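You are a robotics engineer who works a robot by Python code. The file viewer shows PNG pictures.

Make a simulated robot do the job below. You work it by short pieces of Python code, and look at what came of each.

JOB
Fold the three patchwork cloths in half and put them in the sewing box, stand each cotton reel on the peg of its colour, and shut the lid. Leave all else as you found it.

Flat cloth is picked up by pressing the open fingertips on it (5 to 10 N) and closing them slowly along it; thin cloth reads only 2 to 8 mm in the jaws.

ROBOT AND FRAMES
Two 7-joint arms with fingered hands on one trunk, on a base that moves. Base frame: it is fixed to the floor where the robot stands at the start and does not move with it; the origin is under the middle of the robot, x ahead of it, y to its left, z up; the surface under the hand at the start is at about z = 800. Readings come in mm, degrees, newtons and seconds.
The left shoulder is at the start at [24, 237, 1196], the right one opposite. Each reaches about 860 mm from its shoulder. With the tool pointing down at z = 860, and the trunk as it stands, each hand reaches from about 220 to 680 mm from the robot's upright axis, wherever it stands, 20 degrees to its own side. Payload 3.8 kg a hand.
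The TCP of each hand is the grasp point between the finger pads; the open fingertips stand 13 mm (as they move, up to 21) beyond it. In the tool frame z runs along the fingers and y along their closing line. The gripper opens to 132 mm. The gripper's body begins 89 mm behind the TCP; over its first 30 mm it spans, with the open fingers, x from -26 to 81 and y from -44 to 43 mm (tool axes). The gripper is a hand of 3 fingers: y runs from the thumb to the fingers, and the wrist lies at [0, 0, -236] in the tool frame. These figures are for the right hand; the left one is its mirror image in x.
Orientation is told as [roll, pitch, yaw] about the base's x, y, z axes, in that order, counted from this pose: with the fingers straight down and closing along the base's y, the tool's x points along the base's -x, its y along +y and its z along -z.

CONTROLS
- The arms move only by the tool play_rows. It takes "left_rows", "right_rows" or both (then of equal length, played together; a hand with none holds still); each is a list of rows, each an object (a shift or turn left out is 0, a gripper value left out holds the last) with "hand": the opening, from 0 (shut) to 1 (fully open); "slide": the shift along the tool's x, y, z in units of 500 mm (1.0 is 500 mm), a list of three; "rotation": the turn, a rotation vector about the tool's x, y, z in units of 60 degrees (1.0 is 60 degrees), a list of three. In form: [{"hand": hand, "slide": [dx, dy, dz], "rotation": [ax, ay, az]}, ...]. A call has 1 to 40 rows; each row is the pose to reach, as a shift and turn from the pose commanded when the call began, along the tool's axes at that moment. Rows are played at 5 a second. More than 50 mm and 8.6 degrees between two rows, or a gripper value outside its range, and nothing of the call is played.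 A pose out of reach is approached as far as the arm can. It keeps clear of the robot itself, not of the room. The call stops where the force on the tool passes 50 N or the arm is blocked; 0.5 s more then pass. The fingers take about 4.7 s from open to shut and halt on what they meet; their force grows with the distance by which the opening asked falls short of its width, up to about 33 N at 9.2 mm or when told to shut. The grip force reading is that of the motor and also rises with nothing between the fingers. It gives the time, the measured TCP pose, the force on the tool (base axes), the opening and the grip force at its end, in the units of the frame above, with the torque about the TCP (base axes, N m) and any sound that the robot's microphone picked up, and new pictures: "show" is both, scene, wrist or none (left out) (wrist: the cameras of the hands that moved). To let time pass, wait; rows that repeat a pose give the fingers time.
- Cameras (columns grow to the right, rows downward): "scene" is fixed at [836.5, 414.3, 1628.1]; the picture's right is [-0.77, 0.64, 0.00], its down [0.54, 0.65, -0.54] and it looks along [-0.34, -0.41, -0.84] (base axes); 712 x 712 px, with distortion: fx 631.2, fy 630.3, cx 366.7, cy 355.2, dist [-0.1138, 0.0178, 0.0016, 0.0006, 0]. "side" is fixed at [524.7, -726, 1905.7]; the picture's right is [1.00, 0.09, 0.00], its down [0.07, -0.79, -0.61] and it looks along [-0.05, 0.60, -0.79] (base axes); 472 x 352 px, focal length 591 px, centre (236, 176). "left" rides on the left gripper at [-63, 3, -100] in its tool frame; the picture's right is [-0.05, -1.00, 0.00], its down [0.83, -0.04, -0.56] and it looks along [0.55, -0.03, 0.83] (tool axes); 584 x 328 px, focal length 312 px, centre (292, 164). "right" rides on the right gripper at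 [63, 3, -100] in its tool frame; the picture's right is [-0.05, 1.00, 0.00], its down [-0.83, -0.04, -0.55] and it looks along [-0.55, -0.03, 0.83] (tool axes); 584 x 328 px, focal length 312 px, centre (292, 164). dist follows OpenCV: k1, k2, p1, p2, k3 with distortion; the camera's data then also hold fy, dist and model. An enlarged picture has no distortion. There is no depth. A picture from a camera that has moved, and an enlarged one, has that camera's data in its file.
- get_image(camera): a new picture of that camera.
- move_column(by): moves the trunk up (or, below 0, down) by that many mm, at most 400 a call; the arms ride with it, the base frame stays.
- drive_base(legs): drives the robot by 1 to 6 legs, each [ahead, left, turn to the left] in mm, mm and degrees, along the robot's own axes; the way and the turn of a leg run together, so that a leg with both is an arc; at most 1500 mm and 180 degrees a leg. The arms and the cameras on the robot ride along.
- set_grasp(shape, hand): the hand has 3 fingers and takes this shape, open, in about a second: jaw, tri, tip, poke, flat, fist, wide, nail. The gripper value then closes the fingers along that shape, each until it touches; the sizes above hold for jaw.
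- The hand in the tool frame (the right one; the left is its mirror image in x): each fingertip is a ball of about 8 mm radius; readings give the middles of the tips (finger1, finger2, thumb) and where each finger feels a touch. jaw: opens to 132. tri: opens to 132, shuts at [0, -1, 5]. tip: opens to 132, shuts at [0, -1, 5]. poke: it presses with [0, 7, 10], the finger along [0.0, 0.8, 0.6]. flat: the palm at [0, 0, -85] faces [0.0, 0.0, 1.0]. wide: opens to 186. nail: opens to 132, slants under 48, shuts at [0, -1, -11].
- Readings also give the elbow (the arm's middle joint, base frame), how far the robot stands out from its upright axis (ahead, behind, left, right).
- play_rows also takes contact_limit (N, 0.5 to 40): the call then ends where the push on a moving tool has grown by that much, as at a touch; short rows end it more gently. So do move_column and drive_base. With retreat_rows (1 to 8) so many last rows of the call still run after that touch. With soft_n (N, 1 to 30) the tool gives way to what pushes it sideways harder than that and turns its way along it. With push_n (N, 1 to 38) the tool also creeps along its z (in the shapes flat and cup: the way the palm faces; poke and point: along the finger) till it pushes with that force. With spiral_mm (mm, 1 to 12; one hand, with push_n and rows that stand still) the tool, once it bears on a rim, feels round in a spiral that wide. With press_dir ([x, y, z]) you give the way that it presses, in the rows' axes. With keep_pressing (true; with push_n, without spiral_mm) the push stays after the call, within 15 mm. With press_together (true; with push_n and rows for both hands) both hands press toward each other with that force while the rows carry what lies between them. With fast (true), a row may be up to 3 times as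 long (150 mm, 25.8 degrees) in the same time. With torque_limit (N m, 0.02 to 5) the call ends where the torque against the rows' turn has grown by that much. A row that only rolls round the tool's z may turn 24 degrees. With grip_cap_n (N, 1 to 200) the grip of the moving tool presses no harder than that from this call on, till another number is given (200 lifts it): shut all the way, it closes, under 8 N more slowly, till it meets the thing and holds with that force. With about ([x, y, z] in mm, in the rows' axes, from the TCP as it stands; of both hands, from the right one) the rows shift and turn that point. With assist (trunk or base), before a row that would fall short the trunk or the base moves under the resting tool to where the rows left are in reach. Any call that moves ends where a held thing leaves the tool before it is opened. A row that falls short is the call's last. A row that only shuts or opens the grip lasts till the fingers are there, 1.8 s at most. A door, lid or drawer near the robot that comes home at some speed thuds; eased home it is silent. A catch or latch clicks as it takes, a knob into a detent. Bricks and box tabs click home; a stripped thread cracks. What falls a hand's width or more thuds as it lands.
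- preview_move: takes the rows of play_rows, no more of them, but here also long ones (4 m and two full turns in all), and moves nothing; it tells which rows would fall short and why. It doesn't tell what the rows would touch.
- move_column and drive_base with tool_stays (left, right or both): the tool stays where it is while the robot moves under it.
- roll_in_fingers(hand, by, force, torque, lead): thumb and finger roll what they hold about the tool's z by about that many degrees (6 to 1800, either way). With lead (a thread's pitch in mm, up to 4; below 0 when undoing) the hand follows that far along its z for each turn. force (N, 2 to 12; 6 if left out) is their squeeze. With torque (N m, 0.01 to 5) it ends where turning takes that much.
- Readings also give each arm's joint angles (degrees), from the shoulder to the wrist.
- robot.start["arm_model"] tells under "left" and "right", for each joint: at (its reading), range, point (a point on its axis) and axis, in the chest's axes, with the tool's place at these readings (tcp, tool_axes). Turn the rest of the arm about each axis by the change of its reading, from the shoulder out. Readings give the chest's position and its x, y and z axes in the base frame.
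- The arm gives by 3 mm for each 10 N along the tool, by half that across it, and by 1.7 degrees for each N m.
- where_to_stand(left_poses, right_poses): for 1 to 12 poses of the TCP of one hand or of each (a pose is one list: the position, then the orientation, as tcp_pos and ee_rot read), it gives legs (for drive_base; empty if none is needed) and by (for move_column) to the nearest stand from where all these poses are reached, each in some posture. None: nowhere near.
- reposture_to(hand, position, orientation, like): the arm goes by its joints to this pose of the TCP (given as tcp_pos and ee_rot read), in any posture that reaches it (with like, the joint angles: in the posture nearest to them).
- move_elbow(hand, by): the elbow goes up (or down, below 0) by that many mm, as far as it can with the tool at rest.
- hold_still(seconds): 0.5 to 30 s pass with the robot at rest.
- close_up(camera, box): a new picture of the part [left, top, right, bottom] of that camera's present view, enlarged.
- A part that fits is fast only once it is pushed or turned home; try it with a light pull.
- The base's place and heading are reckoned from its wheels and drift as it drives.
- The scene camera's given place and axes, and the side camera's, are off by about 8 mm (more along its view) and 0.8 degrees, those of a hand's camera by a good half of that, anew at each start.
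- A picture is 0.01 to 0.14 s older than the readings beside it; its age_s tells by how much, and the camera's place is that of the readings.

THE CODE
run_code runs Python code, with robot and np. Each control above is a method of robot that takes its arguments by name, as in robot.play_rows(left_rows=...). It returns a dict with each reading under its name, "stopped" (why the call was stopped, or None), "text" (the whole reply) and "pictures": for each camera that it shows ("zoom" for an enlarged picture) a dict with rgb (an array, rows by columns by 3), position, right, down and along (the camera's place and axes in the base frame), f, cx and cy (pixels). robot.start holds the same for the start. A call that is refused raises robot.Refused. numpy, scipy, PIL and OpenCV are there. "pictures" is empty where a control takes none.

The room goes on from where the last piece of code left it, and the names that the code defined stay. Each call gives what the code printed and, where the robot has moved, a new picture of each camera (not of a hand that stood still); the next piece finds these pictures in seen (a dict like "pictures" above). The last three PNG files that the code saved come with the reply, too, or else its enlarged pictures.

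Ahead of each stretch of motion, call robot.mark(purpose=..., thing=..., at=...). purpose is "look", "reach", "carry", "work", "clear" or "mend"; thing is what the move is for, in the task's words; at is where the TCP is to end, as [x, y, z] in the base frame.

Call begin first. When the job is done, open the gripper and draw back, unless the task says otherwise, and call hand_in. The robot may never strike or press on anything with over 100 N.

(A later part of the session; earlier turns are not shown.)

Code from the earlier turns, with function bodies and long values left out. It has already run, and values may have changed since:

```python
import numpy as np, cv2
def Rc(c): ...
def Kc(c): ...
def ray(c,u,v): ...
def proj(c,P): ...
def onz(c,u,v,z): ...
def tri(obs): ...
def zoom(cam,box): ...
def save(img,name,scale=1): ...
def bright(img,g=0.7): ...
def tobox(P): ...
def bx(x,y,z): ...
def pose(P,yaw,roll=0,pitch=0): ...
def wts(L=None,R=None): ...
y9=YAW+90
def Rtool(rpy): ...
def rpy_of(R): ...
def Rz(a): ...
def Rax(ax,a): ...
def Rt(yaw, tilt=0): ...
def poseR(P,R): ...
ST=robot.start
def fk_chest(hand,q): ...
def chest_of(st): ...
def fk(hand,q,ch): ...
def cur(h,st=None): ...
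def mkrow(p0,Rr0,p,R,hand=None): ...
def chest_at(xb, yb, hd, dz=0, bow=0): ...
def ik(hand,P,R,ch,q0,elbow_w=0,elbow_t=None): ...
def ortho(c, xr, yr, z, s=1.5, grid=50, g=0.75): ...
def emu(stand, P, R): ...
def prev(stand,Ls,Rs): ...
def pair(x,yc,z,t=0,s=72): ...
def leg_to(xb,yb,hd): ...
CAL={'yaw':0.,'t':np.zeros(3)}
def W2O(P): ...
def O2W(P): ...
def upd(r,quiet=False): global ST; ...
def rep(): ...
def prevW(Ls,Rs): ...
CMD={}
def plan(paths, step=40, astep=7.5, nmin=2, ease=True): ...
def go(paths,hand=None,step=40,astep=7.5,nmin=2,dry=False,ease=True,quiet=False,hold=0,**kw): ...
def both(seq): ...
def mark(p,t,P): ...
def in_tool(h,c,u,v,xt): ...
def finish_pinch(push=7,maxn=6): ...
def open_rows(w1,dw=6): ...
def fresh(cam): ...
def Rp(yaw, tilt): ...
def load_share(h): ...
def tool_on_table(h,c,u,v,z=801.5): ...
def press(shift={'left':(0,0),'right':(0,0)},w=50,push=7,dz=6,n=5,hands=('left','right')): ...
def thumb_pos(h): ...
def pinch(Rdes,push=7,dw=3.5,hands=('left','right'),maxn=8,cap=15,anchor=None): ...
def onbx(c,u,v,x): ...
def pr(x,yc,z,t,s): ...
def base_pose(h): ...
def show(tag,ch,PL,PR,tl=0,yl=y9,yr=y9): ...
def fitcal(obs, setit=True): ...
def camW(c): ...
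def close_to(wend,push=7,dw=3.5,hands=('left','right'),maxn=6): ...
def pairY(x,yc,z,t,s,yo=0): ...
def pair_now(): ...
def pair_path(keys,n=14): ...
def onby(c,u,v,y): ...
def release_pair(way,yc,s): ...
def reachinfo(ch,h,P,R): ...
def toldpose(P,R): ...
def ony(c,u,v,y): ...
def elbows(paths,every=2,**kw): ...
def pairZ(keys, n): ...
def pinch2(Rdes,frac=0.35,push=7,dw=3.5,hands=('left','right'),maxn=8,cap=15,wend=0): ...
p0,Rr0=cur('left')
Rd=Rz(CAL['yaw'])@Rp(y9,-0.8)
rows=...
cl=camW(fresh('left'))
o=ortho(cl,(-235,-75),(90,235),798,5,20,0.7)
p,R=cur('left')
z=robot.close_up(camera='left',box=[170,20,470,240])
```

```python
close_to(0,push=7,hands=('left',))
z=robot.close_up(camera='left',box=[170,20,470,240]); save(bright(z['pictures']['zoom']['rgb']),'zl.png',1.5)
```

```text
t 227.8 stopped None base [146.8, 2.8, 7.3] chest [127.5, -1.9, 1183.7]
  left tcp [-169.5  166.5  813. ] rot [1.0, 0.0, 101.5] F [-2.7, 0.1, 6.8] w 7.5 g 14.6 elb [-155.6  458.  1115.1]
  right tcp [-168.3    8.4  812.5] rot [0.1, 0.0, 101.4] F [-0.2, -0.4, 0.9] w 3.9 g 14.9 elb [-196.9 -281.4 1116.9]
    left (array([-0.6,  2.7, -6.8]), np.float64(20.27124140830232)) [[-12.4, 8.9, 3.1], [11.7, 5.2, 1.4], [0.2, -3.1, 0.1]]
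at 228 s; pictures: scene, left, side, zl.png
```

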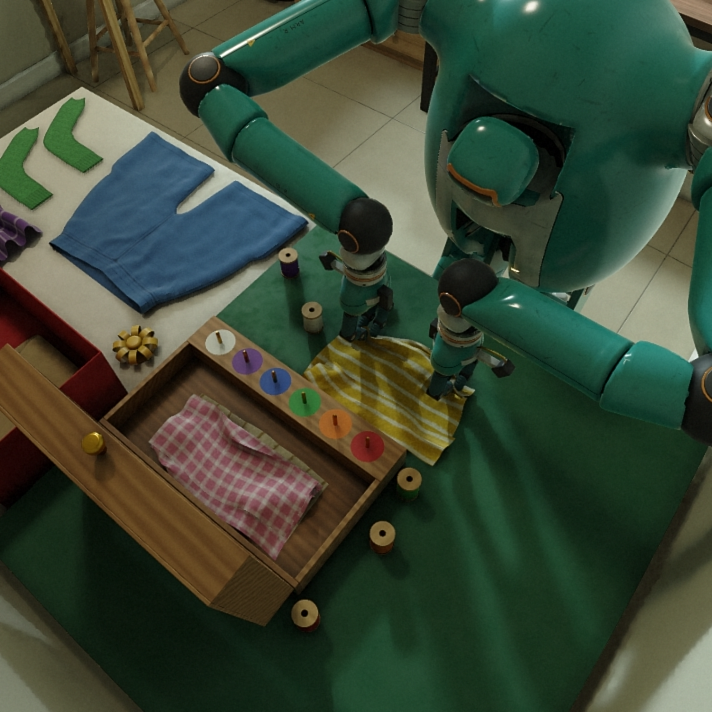

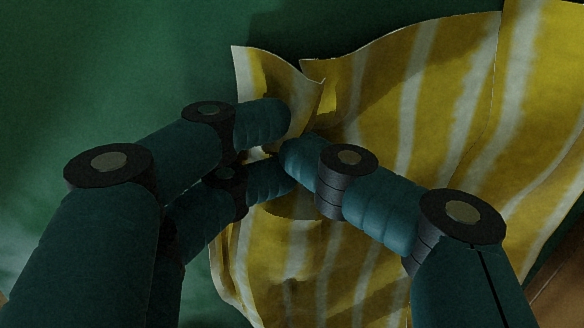

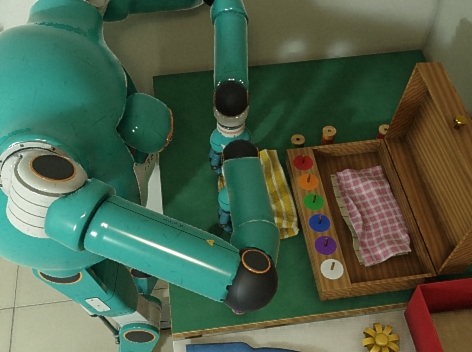

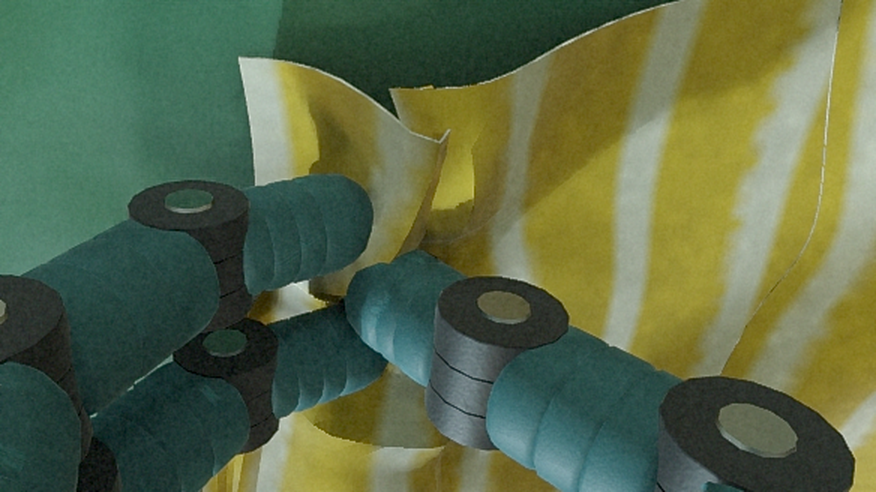

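```python
print(np.round(pair_now(),1))
mark('carry','yellow patchwork cloth',bx(-130,166,930))
paths=pairZ([[-168,87.5,835,0,79,0,0],[-155,87.5,880,0,79,0,0],[-135,87.5,930,0,79,0,0]],6)
r=go(paths,hand={'left':0,'right':0},step=22)
```

```text
[-168.9   87.5  812.8   -1.    79.     0.4]
8 rows
t 230.6 stopped None base [146.8, 2.8, 7.3] chest [128.1, -1.7, 1183.8]
  left tcp [-133.8  166.6  928.5] rot [-0.1, 0.0, 101.0] F [0.3, -0.1, -0.3] w 2.4 g 15.0 elb [-148.2  464.7 1184. ]
  right tcp [-134.4    8.2  928.5] rot [0.1, 0.0, 101.4] F [-0.3, 0.1, 0.4] w 3.7 g 14.7 elb [-187.4 -285.2 1185.9]
at 231 s; pictures: scene, right, left, side
```

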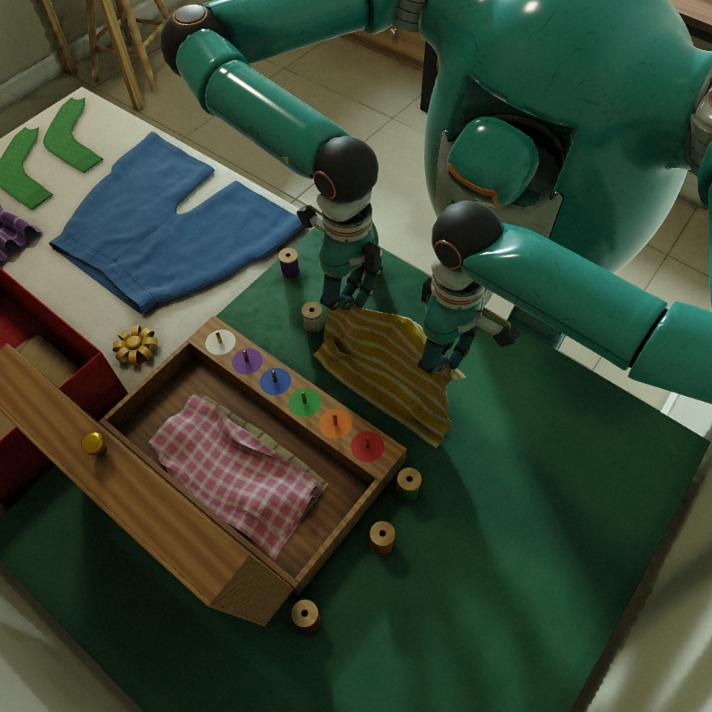

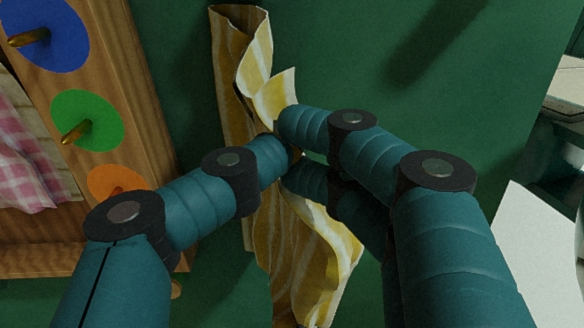

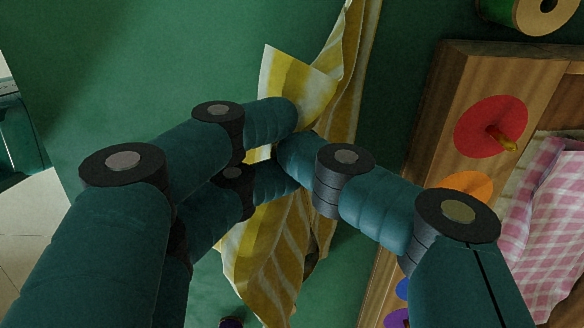

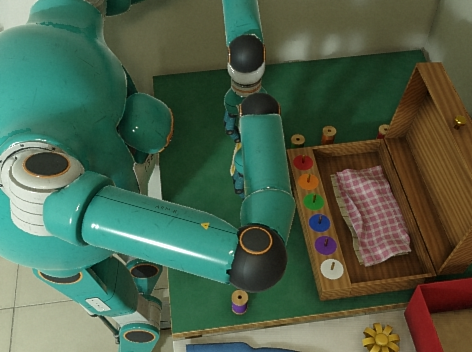

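```python
mark('carry','yellow patchwork cloth',bx(-90,120,1105))
paths=pairZ([[-118,85,990,0,79,0,0],[-105,68,1055,0,79.5,0,0],[-88,40,1105,0,80,0,0]],8)
r=go(paths,hand={'left':0,'right':0},step=25)
z=robot.close_up(camera='scene',box=[230,230,480,480]); save(bright(z['pictures']['zoom']['rgb']),'zs.png',1)
z=robot.close_up(camera='side',box=[190,70,370,250]); save(bright(z['pictures']['zoom']['rgb']),'zd.png',1.5)
```

```text
10 rows
t 233.3 stopped None base [146.8, 2.8, 7.3] chest [128.5, -1.7, 1183.2]
  left tcp [ -88.3  120.5 1104.6] rot [-0.1, -0.1, 101.4] F [0.6, -0.2, -0.3] w 2.4 g 15.0 elb [-138.1  408.6 1279.9]
  right tcp [ -87.9  -39.6 1105. ] rot [0.2, 0.1, 101.3] F [-0.3, 0.3, 0.1] w 3.7 g 14.9 elb [-208.5 -304.5 1276.7]
at 234 s; pictures: scene, right, left, side, zs.png, zd.png
```

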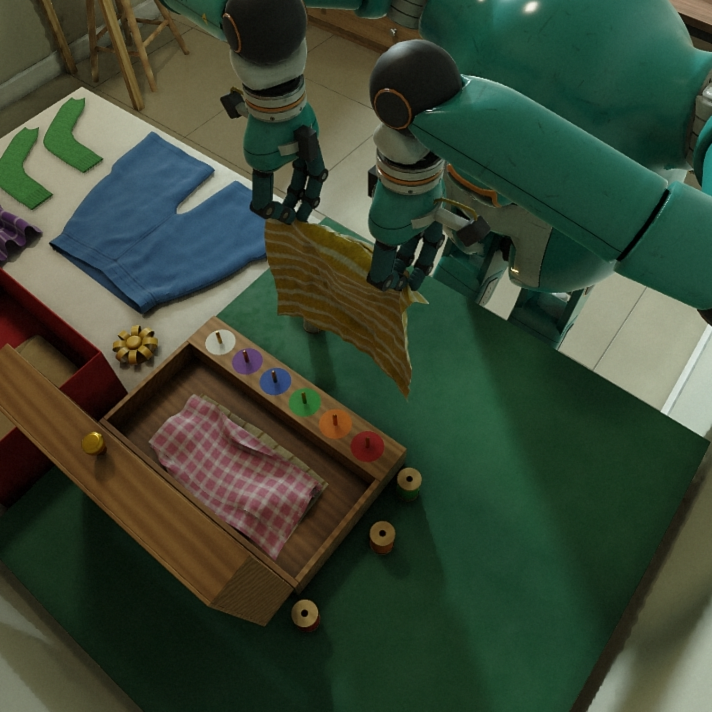

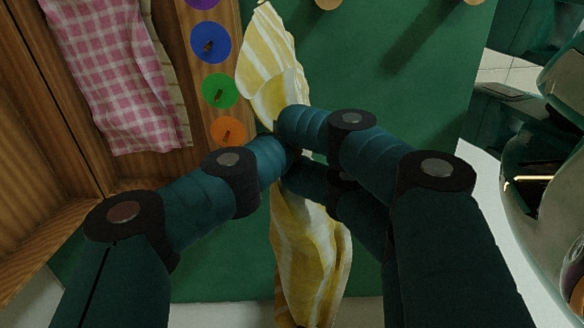

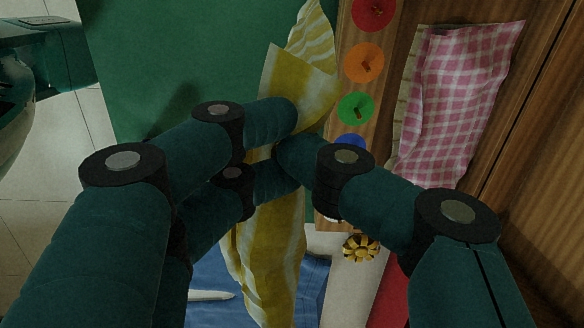

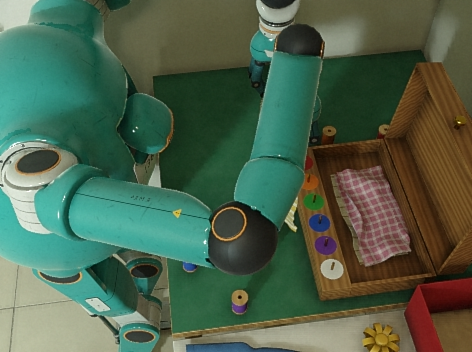

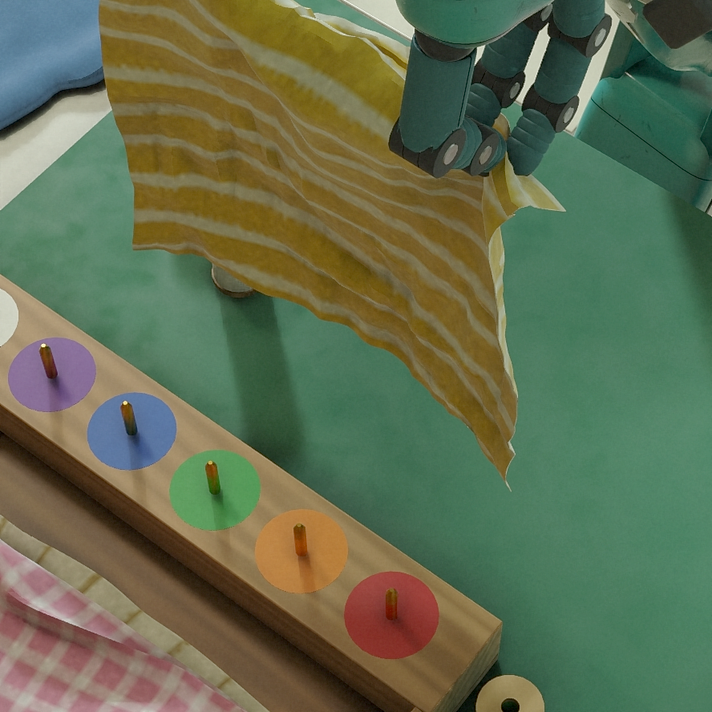

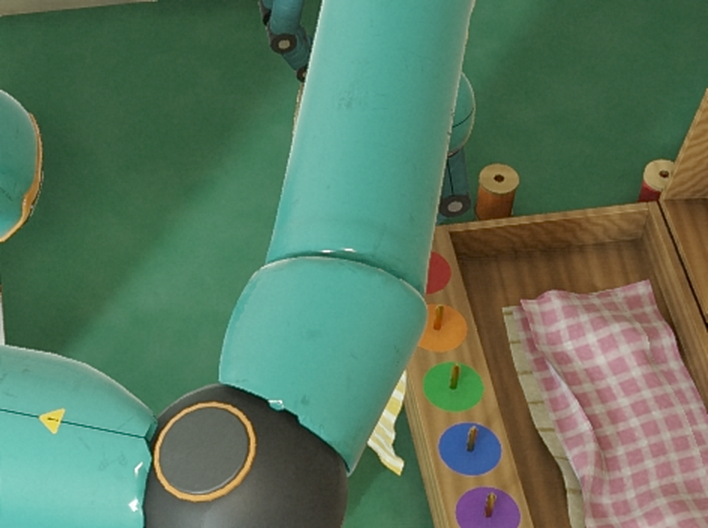

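```python
sc=camW(seen['scene']) if False else seen['scene']; sd=seen['side']; cl=camW(seen['left']); cr=camW(seen['right'])
def T(*obs):
    r=tri(list(obs)); 
    return r
print(T((sc,276.7,317.1),(sd,292.2,190.3)))
print(T((sc,276.7,317.1),(cr,268,1)))
print(T((sc,409.4,402),(cl,316,-2)))
o=ortho(sc,(-60,240),(-220,220),825,2.2,20,0.7); save(o,'os.png',1)
o=ortho(sd,(-60,240),(-220,220),825,2.2,20,0.7); save(o,'od.png',1)
```

```text
(array([594.9, -35.5, 954.7]), [19.1, 19.1])
(array([589.4, -82.8, 887.5]), [2.7, 2.7])
(array([538.6, 141.3, 888. ]), [2.8, 2.8])
at 234 s; pictures: os.png, od.png
```

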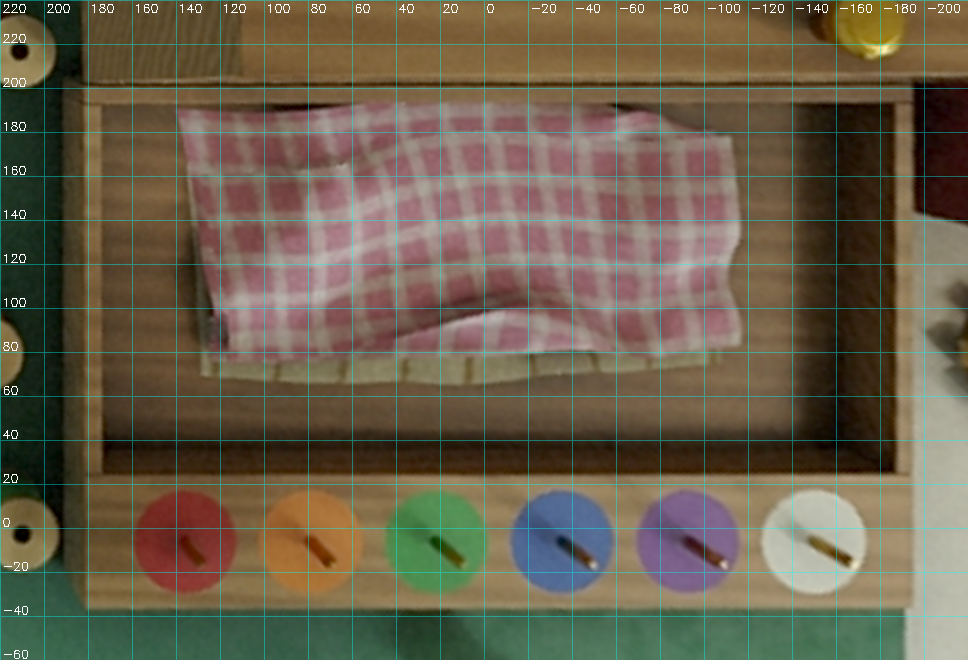

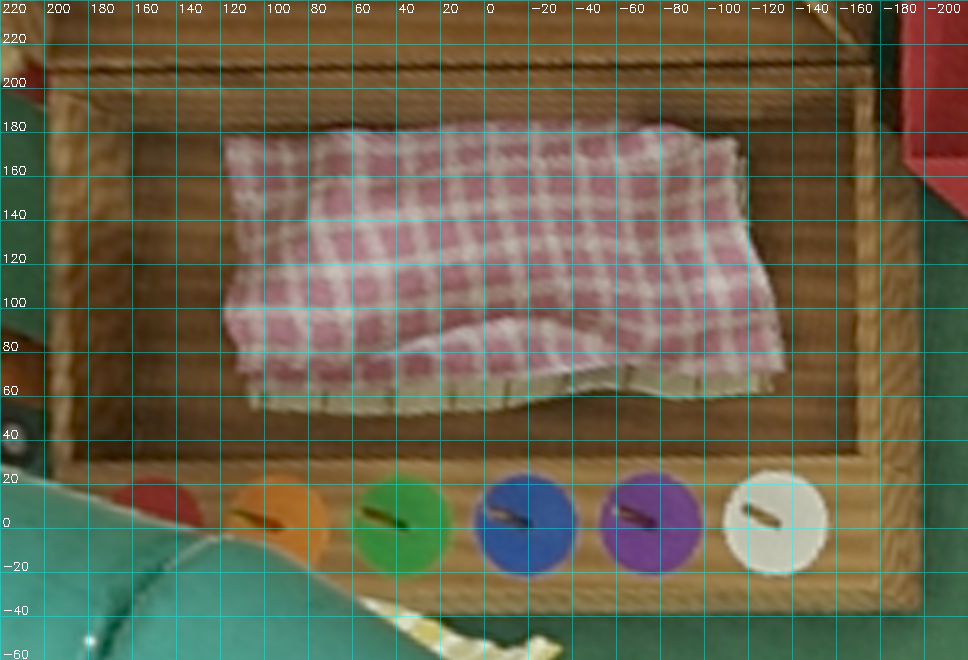

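```python
print(tobox(np.array([589.4,-82.8,887.5])),tobox(np.array([538.6,141.3,888.])), np.round(pair_now(),1))
mark('carry','yellow patchwork cloth',bx(57,85,1035))
paths=pairZ([[-30,20,1108,0,80,0,0],[25,8,1104,0,80,0,0],[52,5,1080,0,80,0,0],[57,5,1035,0,80,0,0]],12)
r=go(paths,hand={'left':0,'right':0},step=20)
z=robot.close_up(camera='scene',box=[130,260,430,560]); save(bright(z['pictures']['zoom']['rgb']),'zs.png',1)
z=robot.close_up(camera='side',box=[260,110,440,310]); save(bright(z['pictures']['zoom']['rgb']),'zd.png',1.5)
```

```text
[-67.1 -73.2 887.5] [-67.8 156.5 888. ] [ -88.1   40.4 1104.8    0.1   80.1    0.1]
13 rows
t 236.9 stopped None base [146.8, 2.8, 7.3] chest [128.1, -2.0, 1183.5]
  left tcp [  56.5   85.8 1035.1] rot [-0.3, 0.0, 101.5] F [0.3, 0.0, -0.1] w 2.4 g 14.3 elb [-122.5  324.  1241.2]
  right tcp [  57.1  -74.9 1034.9] rot [-0.2, 0.2, 101.3] F [-0.1, 0.0, 0.4] w 3.7 g 15.4 elb [-177.9 -257.7 1235.8]
at 237 s; pictures: scene, right, left, side, zs.png, zd.png
```

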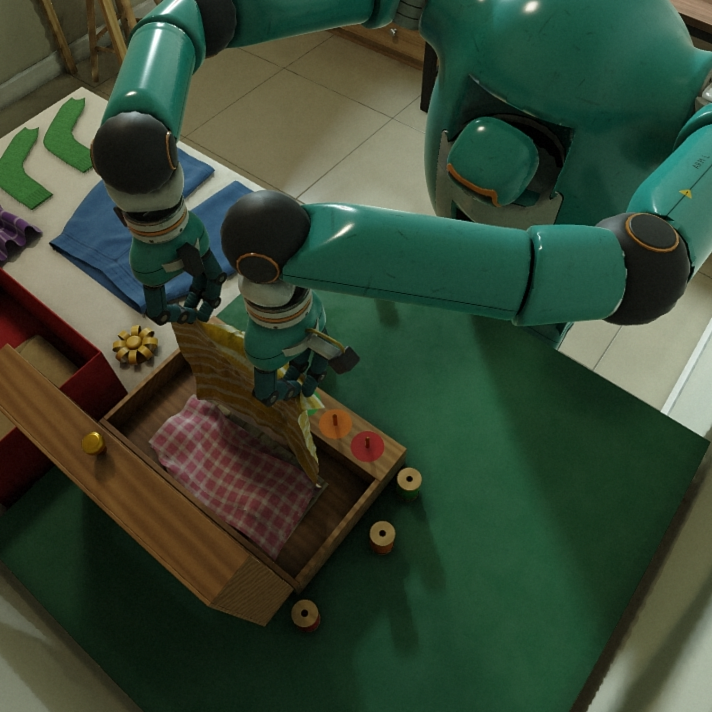

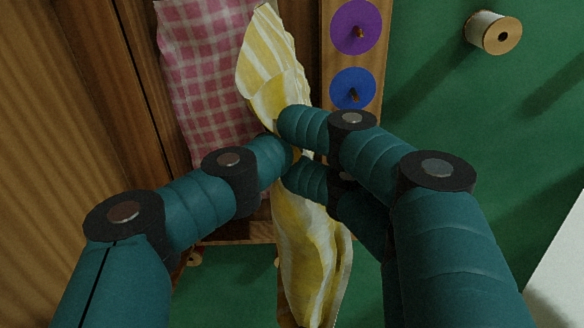

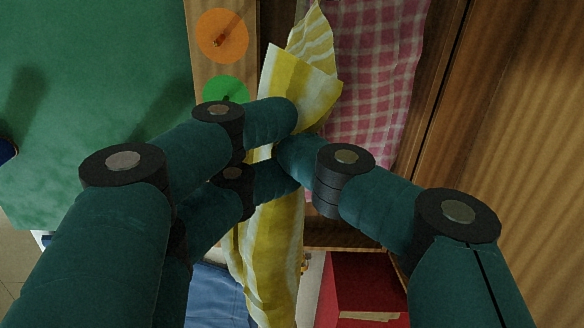

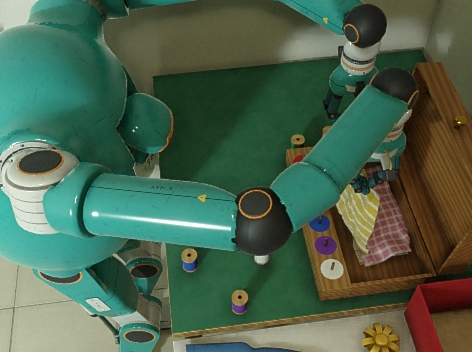

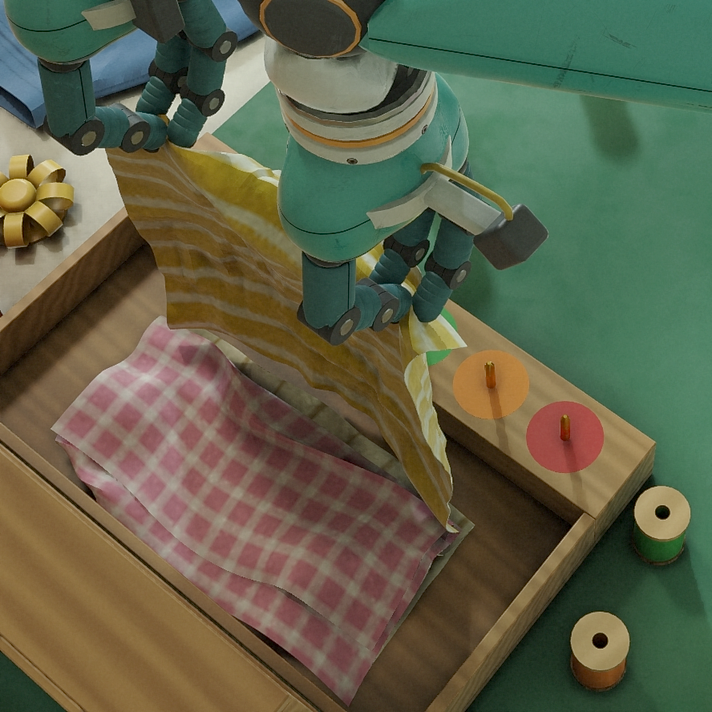

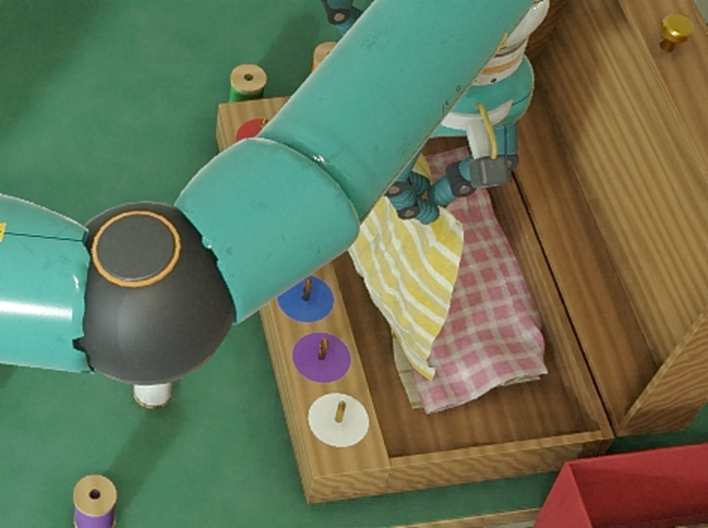

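```python
zs=robot.close_up(camera='scene',box=[130,260,430,560])['pictures']['zoom']
zd=robot.close_up(camera='side',box=[260,110,440,310])['pictures']['zoom']
cl=camW(seen['left']); cr=camW(seen['right'])
for nm,obs in {'Rcorner':[(zs,168,328),(zd,432/1.5,380/1.5)],'Rcorner2':[(zs,168,328),(cr,268,2)],'Lcorner':[(zs,452,531),(cl,316,0)],
   'pinkRfront':[(zs,160,317),(zd,428/1.5,414/1.5)]}.items():
    P,e=tri(obs); print(nm,np.round(tobox(P),1),e)
for u,v in [(215,330),(260,357),(305,382),(350,402),(385,440),(420,490)]:
    print((u,v),np.round(tobox(onz(zs,u,v,818)),1))
```

```text
Rcorner [  86.1 -106.9  821.1] [0.0, 0.0]
Rcorner2 [  81.3 -107.4  817. ] [4.2, 4.2]
Lcorner [ 78.8 118.4 816.6] [0.7, 0.7]
pinkRfront [  79.8 -127.   803.8] [0.5, 0.5]
(215, 330) [ 68.3 -84.2 818. ]
(260, 357) [ 64.8 -48.4 818. ]
(305, 382) [ 60.4 -14.3 818. ]
(350, 402) [ 53.5  16.9 818. ]
(385, 440) [ 59.4  50.5 818. ]
(420, 490) [ 70.9  88.1 818. ]
at 237 s; pictures: 354_zoom.png, 355_zoom.png
```

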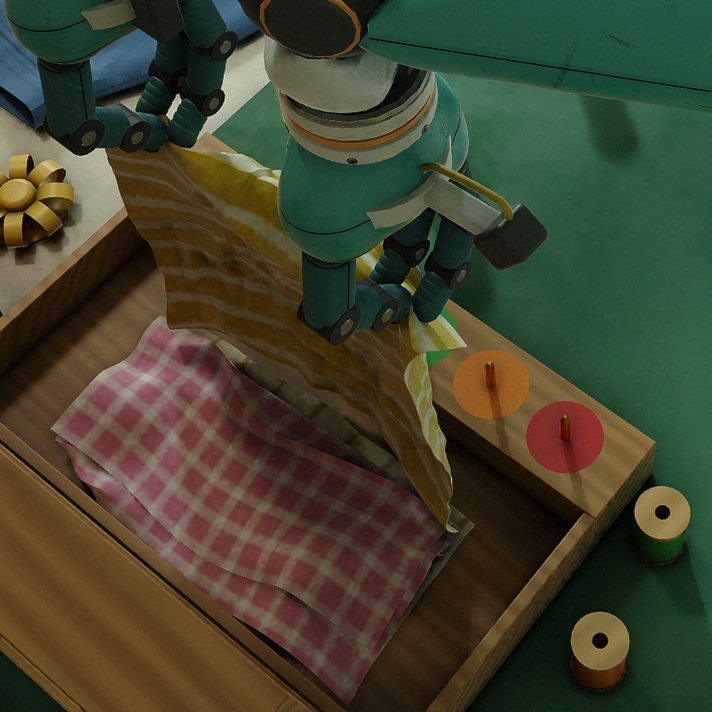

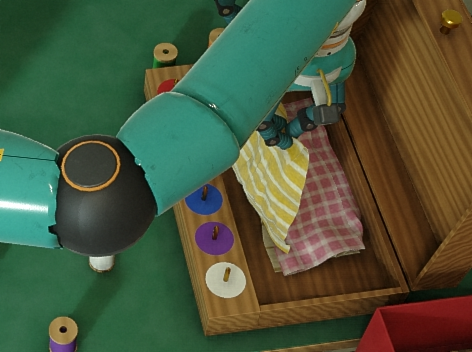

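```python
mark('work','yellow patchwork cloth',bx(174,85,915))
paths=pairZ([[44,5,1033,0,80,0,0],[38,5,1022,0,80,0,0]],3)
p2=None
# one flowing path: back, touch down, forward and down
keys=[[44,5,1033,0],[39,5,1022,0],[50,5,1019,0],[64,5,1015,1],[86,5,1003,3],[108,5,983,6],[130,5,961,9],[152,5,939,13],[173,5,917,17]]
P={'left':[],'right':[]}
for x,yc,z,t in keys:
    P['left'].append((bx(x,yc+80,z),Rp(y9,t))); P['right'].append((bx(x,yc-80,z),Rp(y9,t)))
r=go(P,hand={'left':0,'right':0},step=13)
z=robot.close_up(camera='scene',box=[100,300,400,600]); save(bright(z['pictures']['zoom']['rgb']),'zs.png',1)
z=robot.close_up(camera='side',box=[260,110,440,310]); save(bright(z['pictures']['zoom']['rgb']),'zd.png',1.5)
```

```text
18 rows
t 241.2 stopped None base [146.8, 2.8, 7.3] chest [127.8, -1.9, 1183.8]
  left tcp [172.6  86.9 917.4] rot [-17.1, 0.2, 101.5] F [0.3, 0.2, -0.3] w 2.3 g 14.8 elb [-126.2  275.8 1175.8]
  right tcp [173.2 -74.6 917.4] rot [-17.0, -0.1, 101.4] F [-0.2, 0.1, 0.3] w 3.6 g 15.3 elb [-161.9 -208.8 1170. ]
at 241 s; pictures: scene, right, left, side, zs.png, zd.png
```

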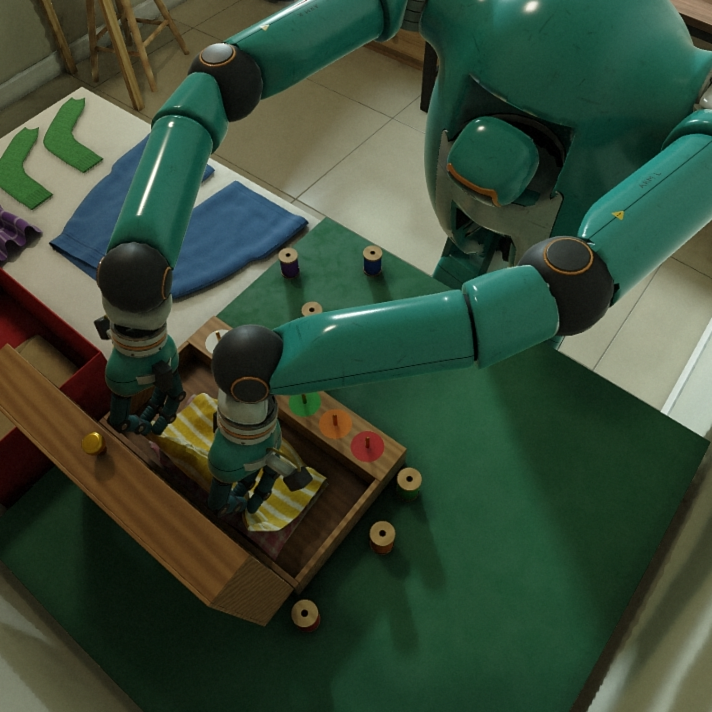

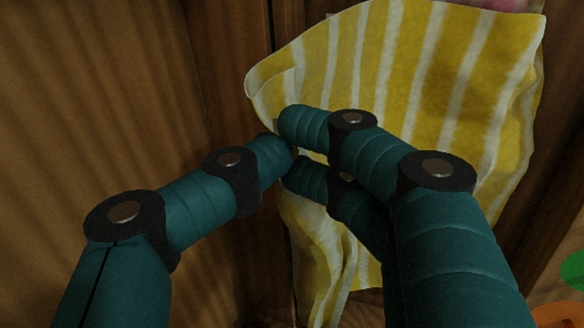

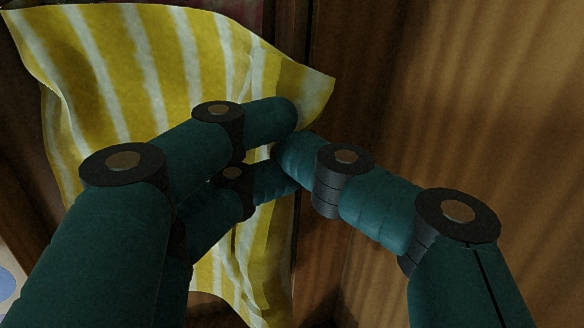

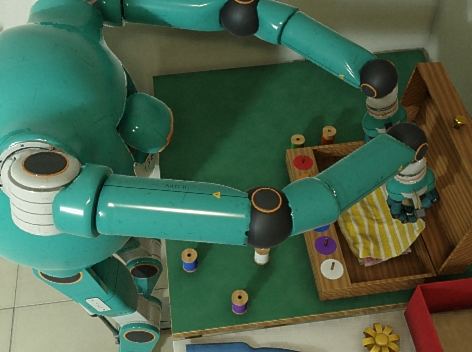

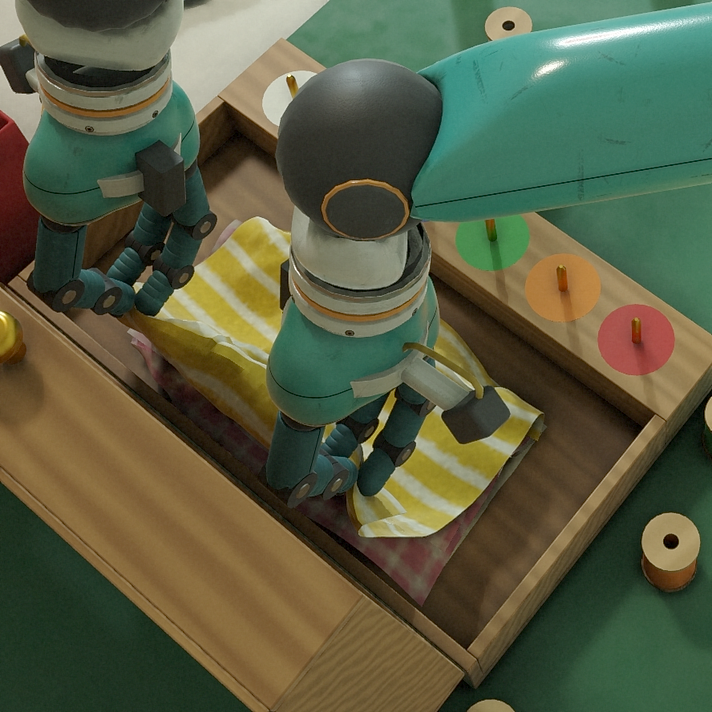

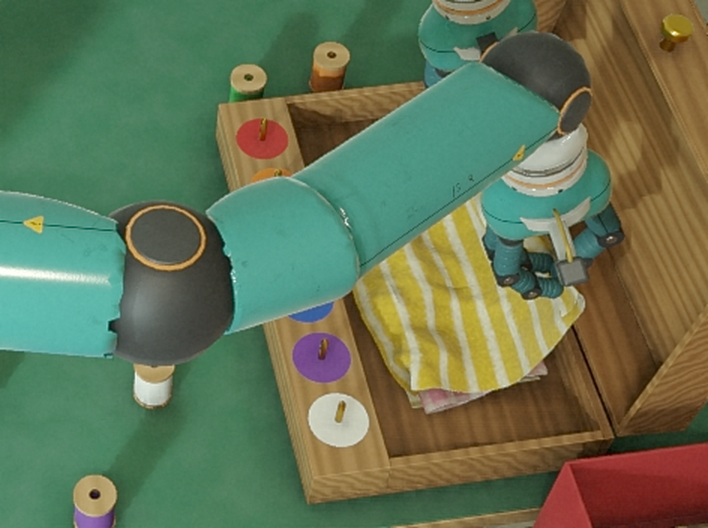

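```python
cl=camW(seen['left']); cr=camW(seen['right'])
o=ortho(cl,(20,220),(-40,160),820,4,20,0.6); save(o,'ol.png',1)
o=ortho(cr,(20,220),(-160,40),820,4,20,0.6); save(o,'or.png',1)
zd=robot.close_up(camera='side',box=[320,170,440,290])['pictures']['zoom']
o=ortho(zd,(20,220),(-160,100),820,3.5,20,0.7); save(o,'od.png',1)
```

```text
at 241 s; pictures: ol.png, or.png, od.png
```

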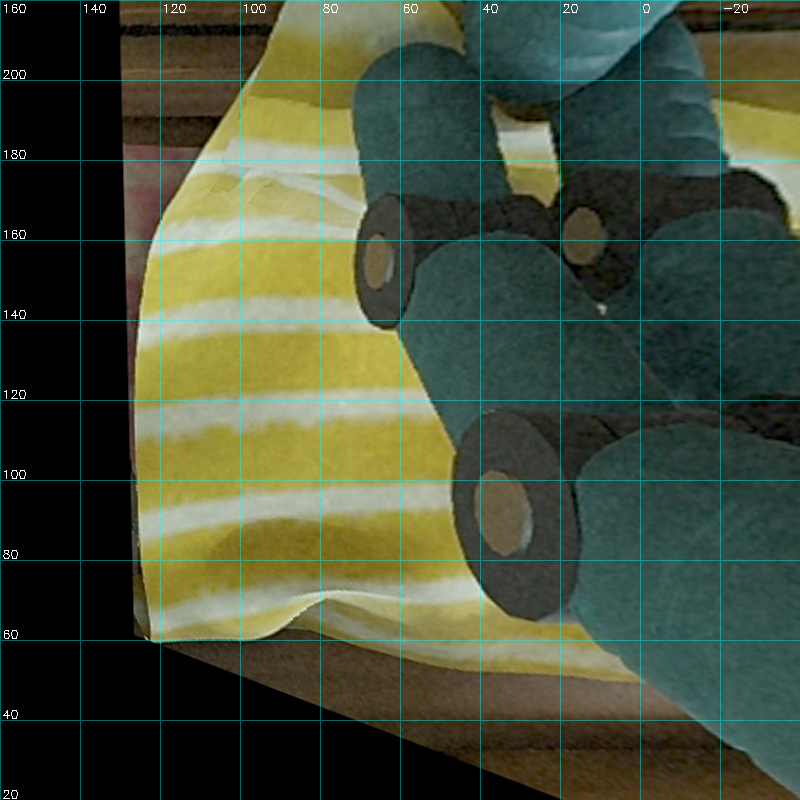

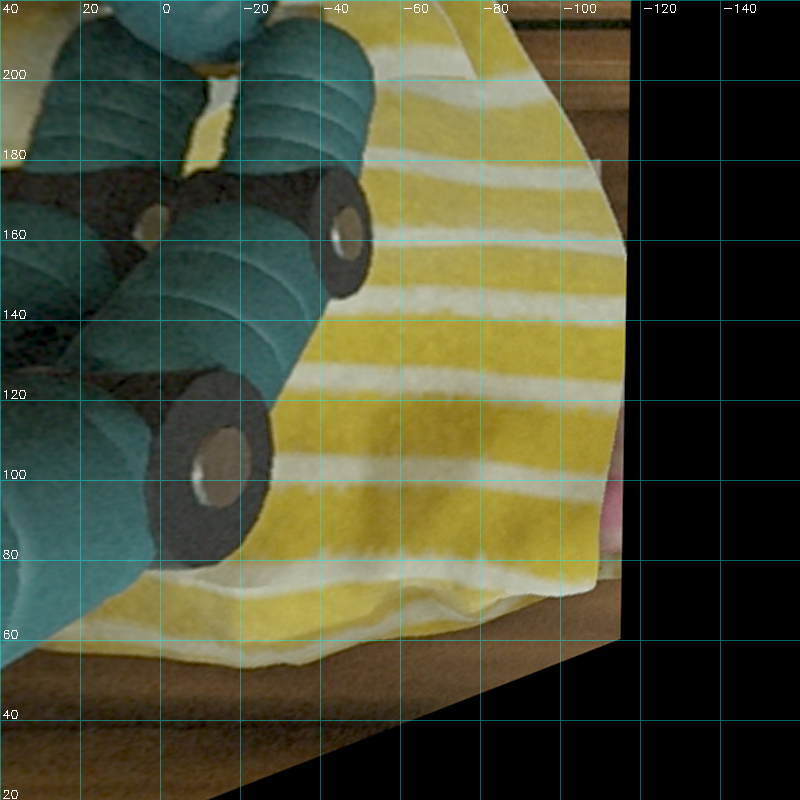

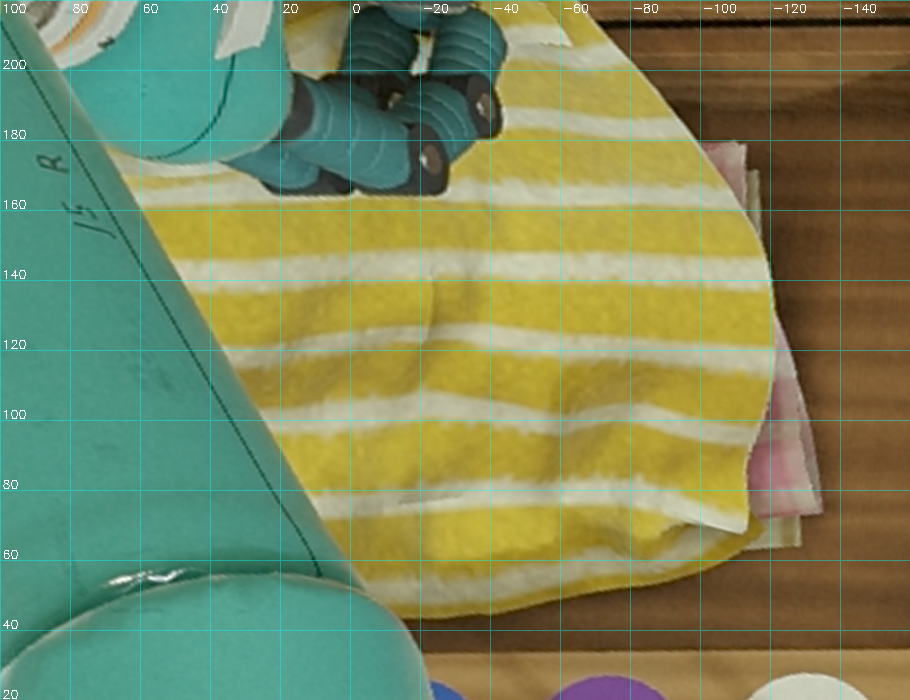

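```python
mark('work','yellow patchwork cloth',bx(92,85,864))
keys=[[177,5,905,19],[168,5,897,17],[150,5,890,13],[120,5,878,8],[94,5,866,4]]
P={'left':[],'right':[]}
for x,yc,z,t in keys:
    P['left'].append((bx(x,yc+80.5,z),Rp(y9,t))); P['right'].append((bx(x,yc-80,z),Rp(y9,t)))
r=go(P,hand={'left':0,'right':0},step=13)
z=robot.close_up(camera='scene',box=[100,300,400,600]); save(bright(z['pictures']['zoom']['rgb']),'zs.png',1)
z=robot.close_up(camera='side',box=[300,150,440,290]); save(bright(z['pictures']['zoom']['rgb']),'zd.png',1.5)
```

```text
11 rows
t 243.9 stopped None base [146.8, 2.8, 7.3] chest [127.7, -2.0, 1183.8]
  left tcp [ 94.4  84.7 865.9] rot [-4.0, -0.2, 101.7] F [0.2, 0.1, -0.5] w 2.3 g 15.4 elb [-126.1  297.1 1151.9]
  right tcp [ 94.  -74.6 866.4] rot [-4.2, 0.0, 101.4] F [0.1, -0.3, 0.3] w 3.6 g 15.3 elb [-172.3 -235.3 1146. ]
at 245 s; pictures: scene, right, left, side, zs.png, zd.png
```

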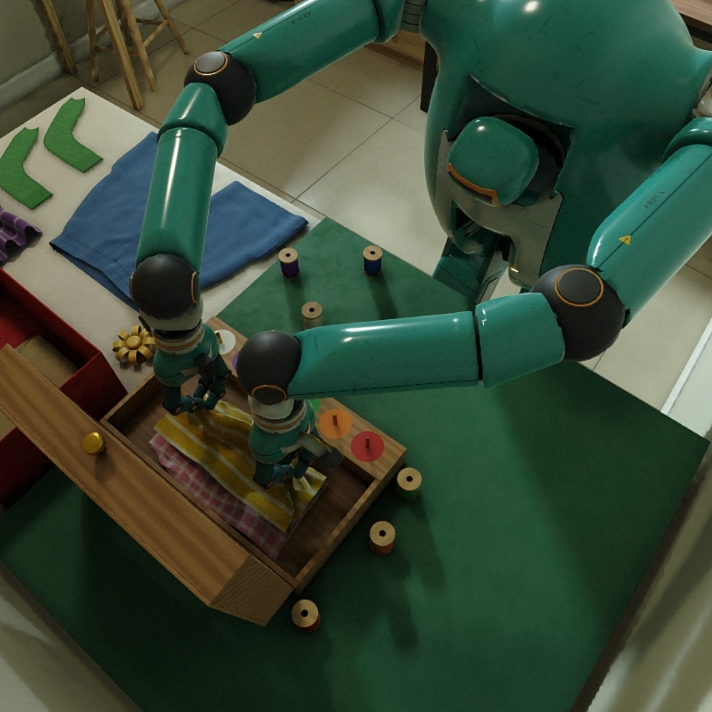

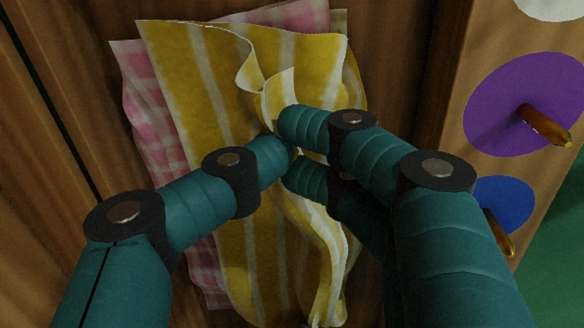

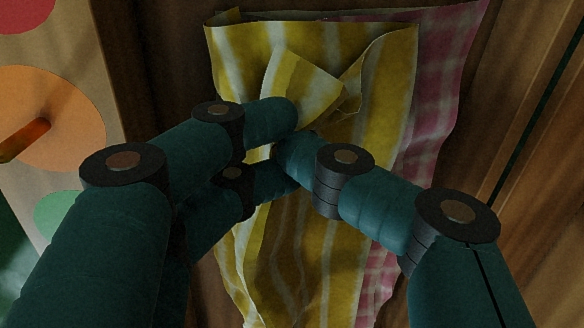

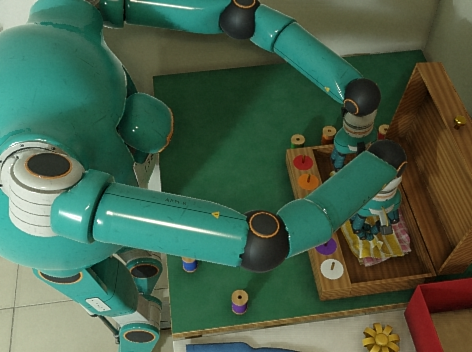

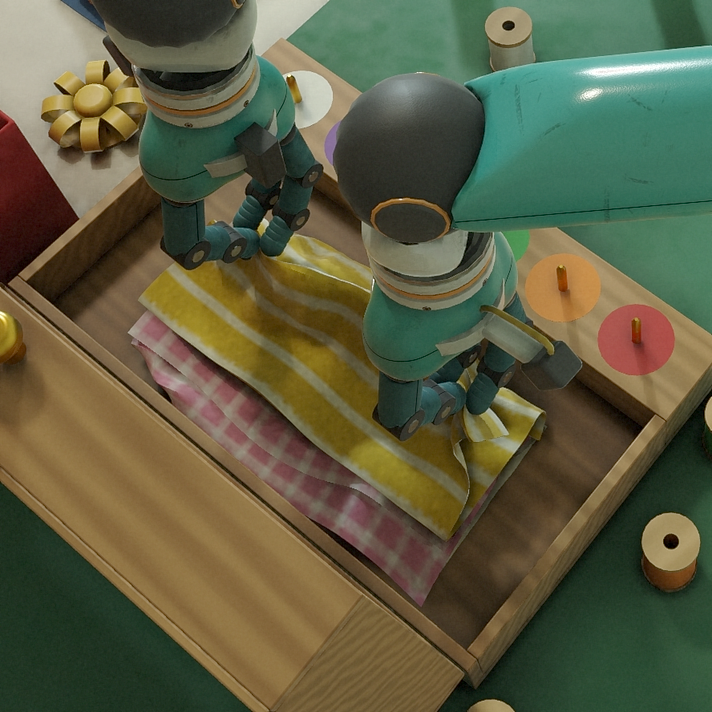

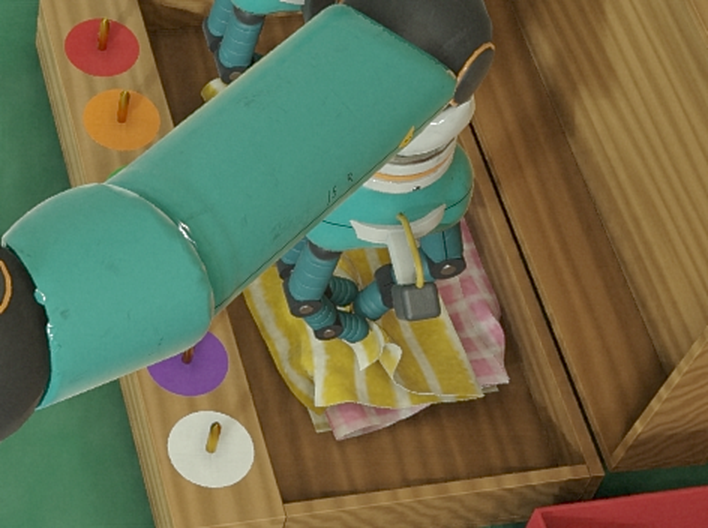

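```python
cl=camW(seen['left']); cr=camW(seen['right'])
o=ortho(cl,(20,220),(-20,150),825,4,20,0.6); save(o,'ol.png',1)
o=ortho(cr,(20,220),(-140,30),825,4,20,0.6); save(o,'or.png',1)
zs=robot.close_up(camera='scene',box=[130,370,350,590])['pictures']['zoom']
o=ortho(zs,(20,220),(-150,160),825,3.2,20,0.7); save(o,'os.png',1)
zd=robot.close_up(camera='side',box=[300,150,440,290])['pictures']['zoom']
zs2=robot.close_up(camera='scene',box=[100,300,400,600])['pictures']['zoom']
for nm,obs in {'Rcrease':[(zs2,138,300),(zd,485/1.5,396/1.5),(cr,135,20)],'Lcrease':[(zs2,446,541),(cl,418,23)],'Rtopcorner':[(zd,364/1.5,370/1.5),(cr,294,67)],'Ltopcorner':[(zs2,509,436),(cl,279,43)],'Rlow':[(zd,317/1.5,405/1.5),(cr,346,35)]}.items():
    P,e=tri(obs); print(nm,np.round(tobox(P),1),e)
```

```text
Rcrease [ 160.7 -120.4  825.9] [0.8, 1.7, 1.8]
Lcrease [154.2 126.2 816.8] [1.1, 1.1]
Rtopcorner [  94.8 -100.8  835. ] [1.7, 1.7]
Ltopcorner [ 90.5 120.1 838.1] [0.5, 0.5]
Rlow [  71.2 -107.2  811.7] [0.8, 0.8]
at 245 s; pictures: ol.png, or.png, os.png
```

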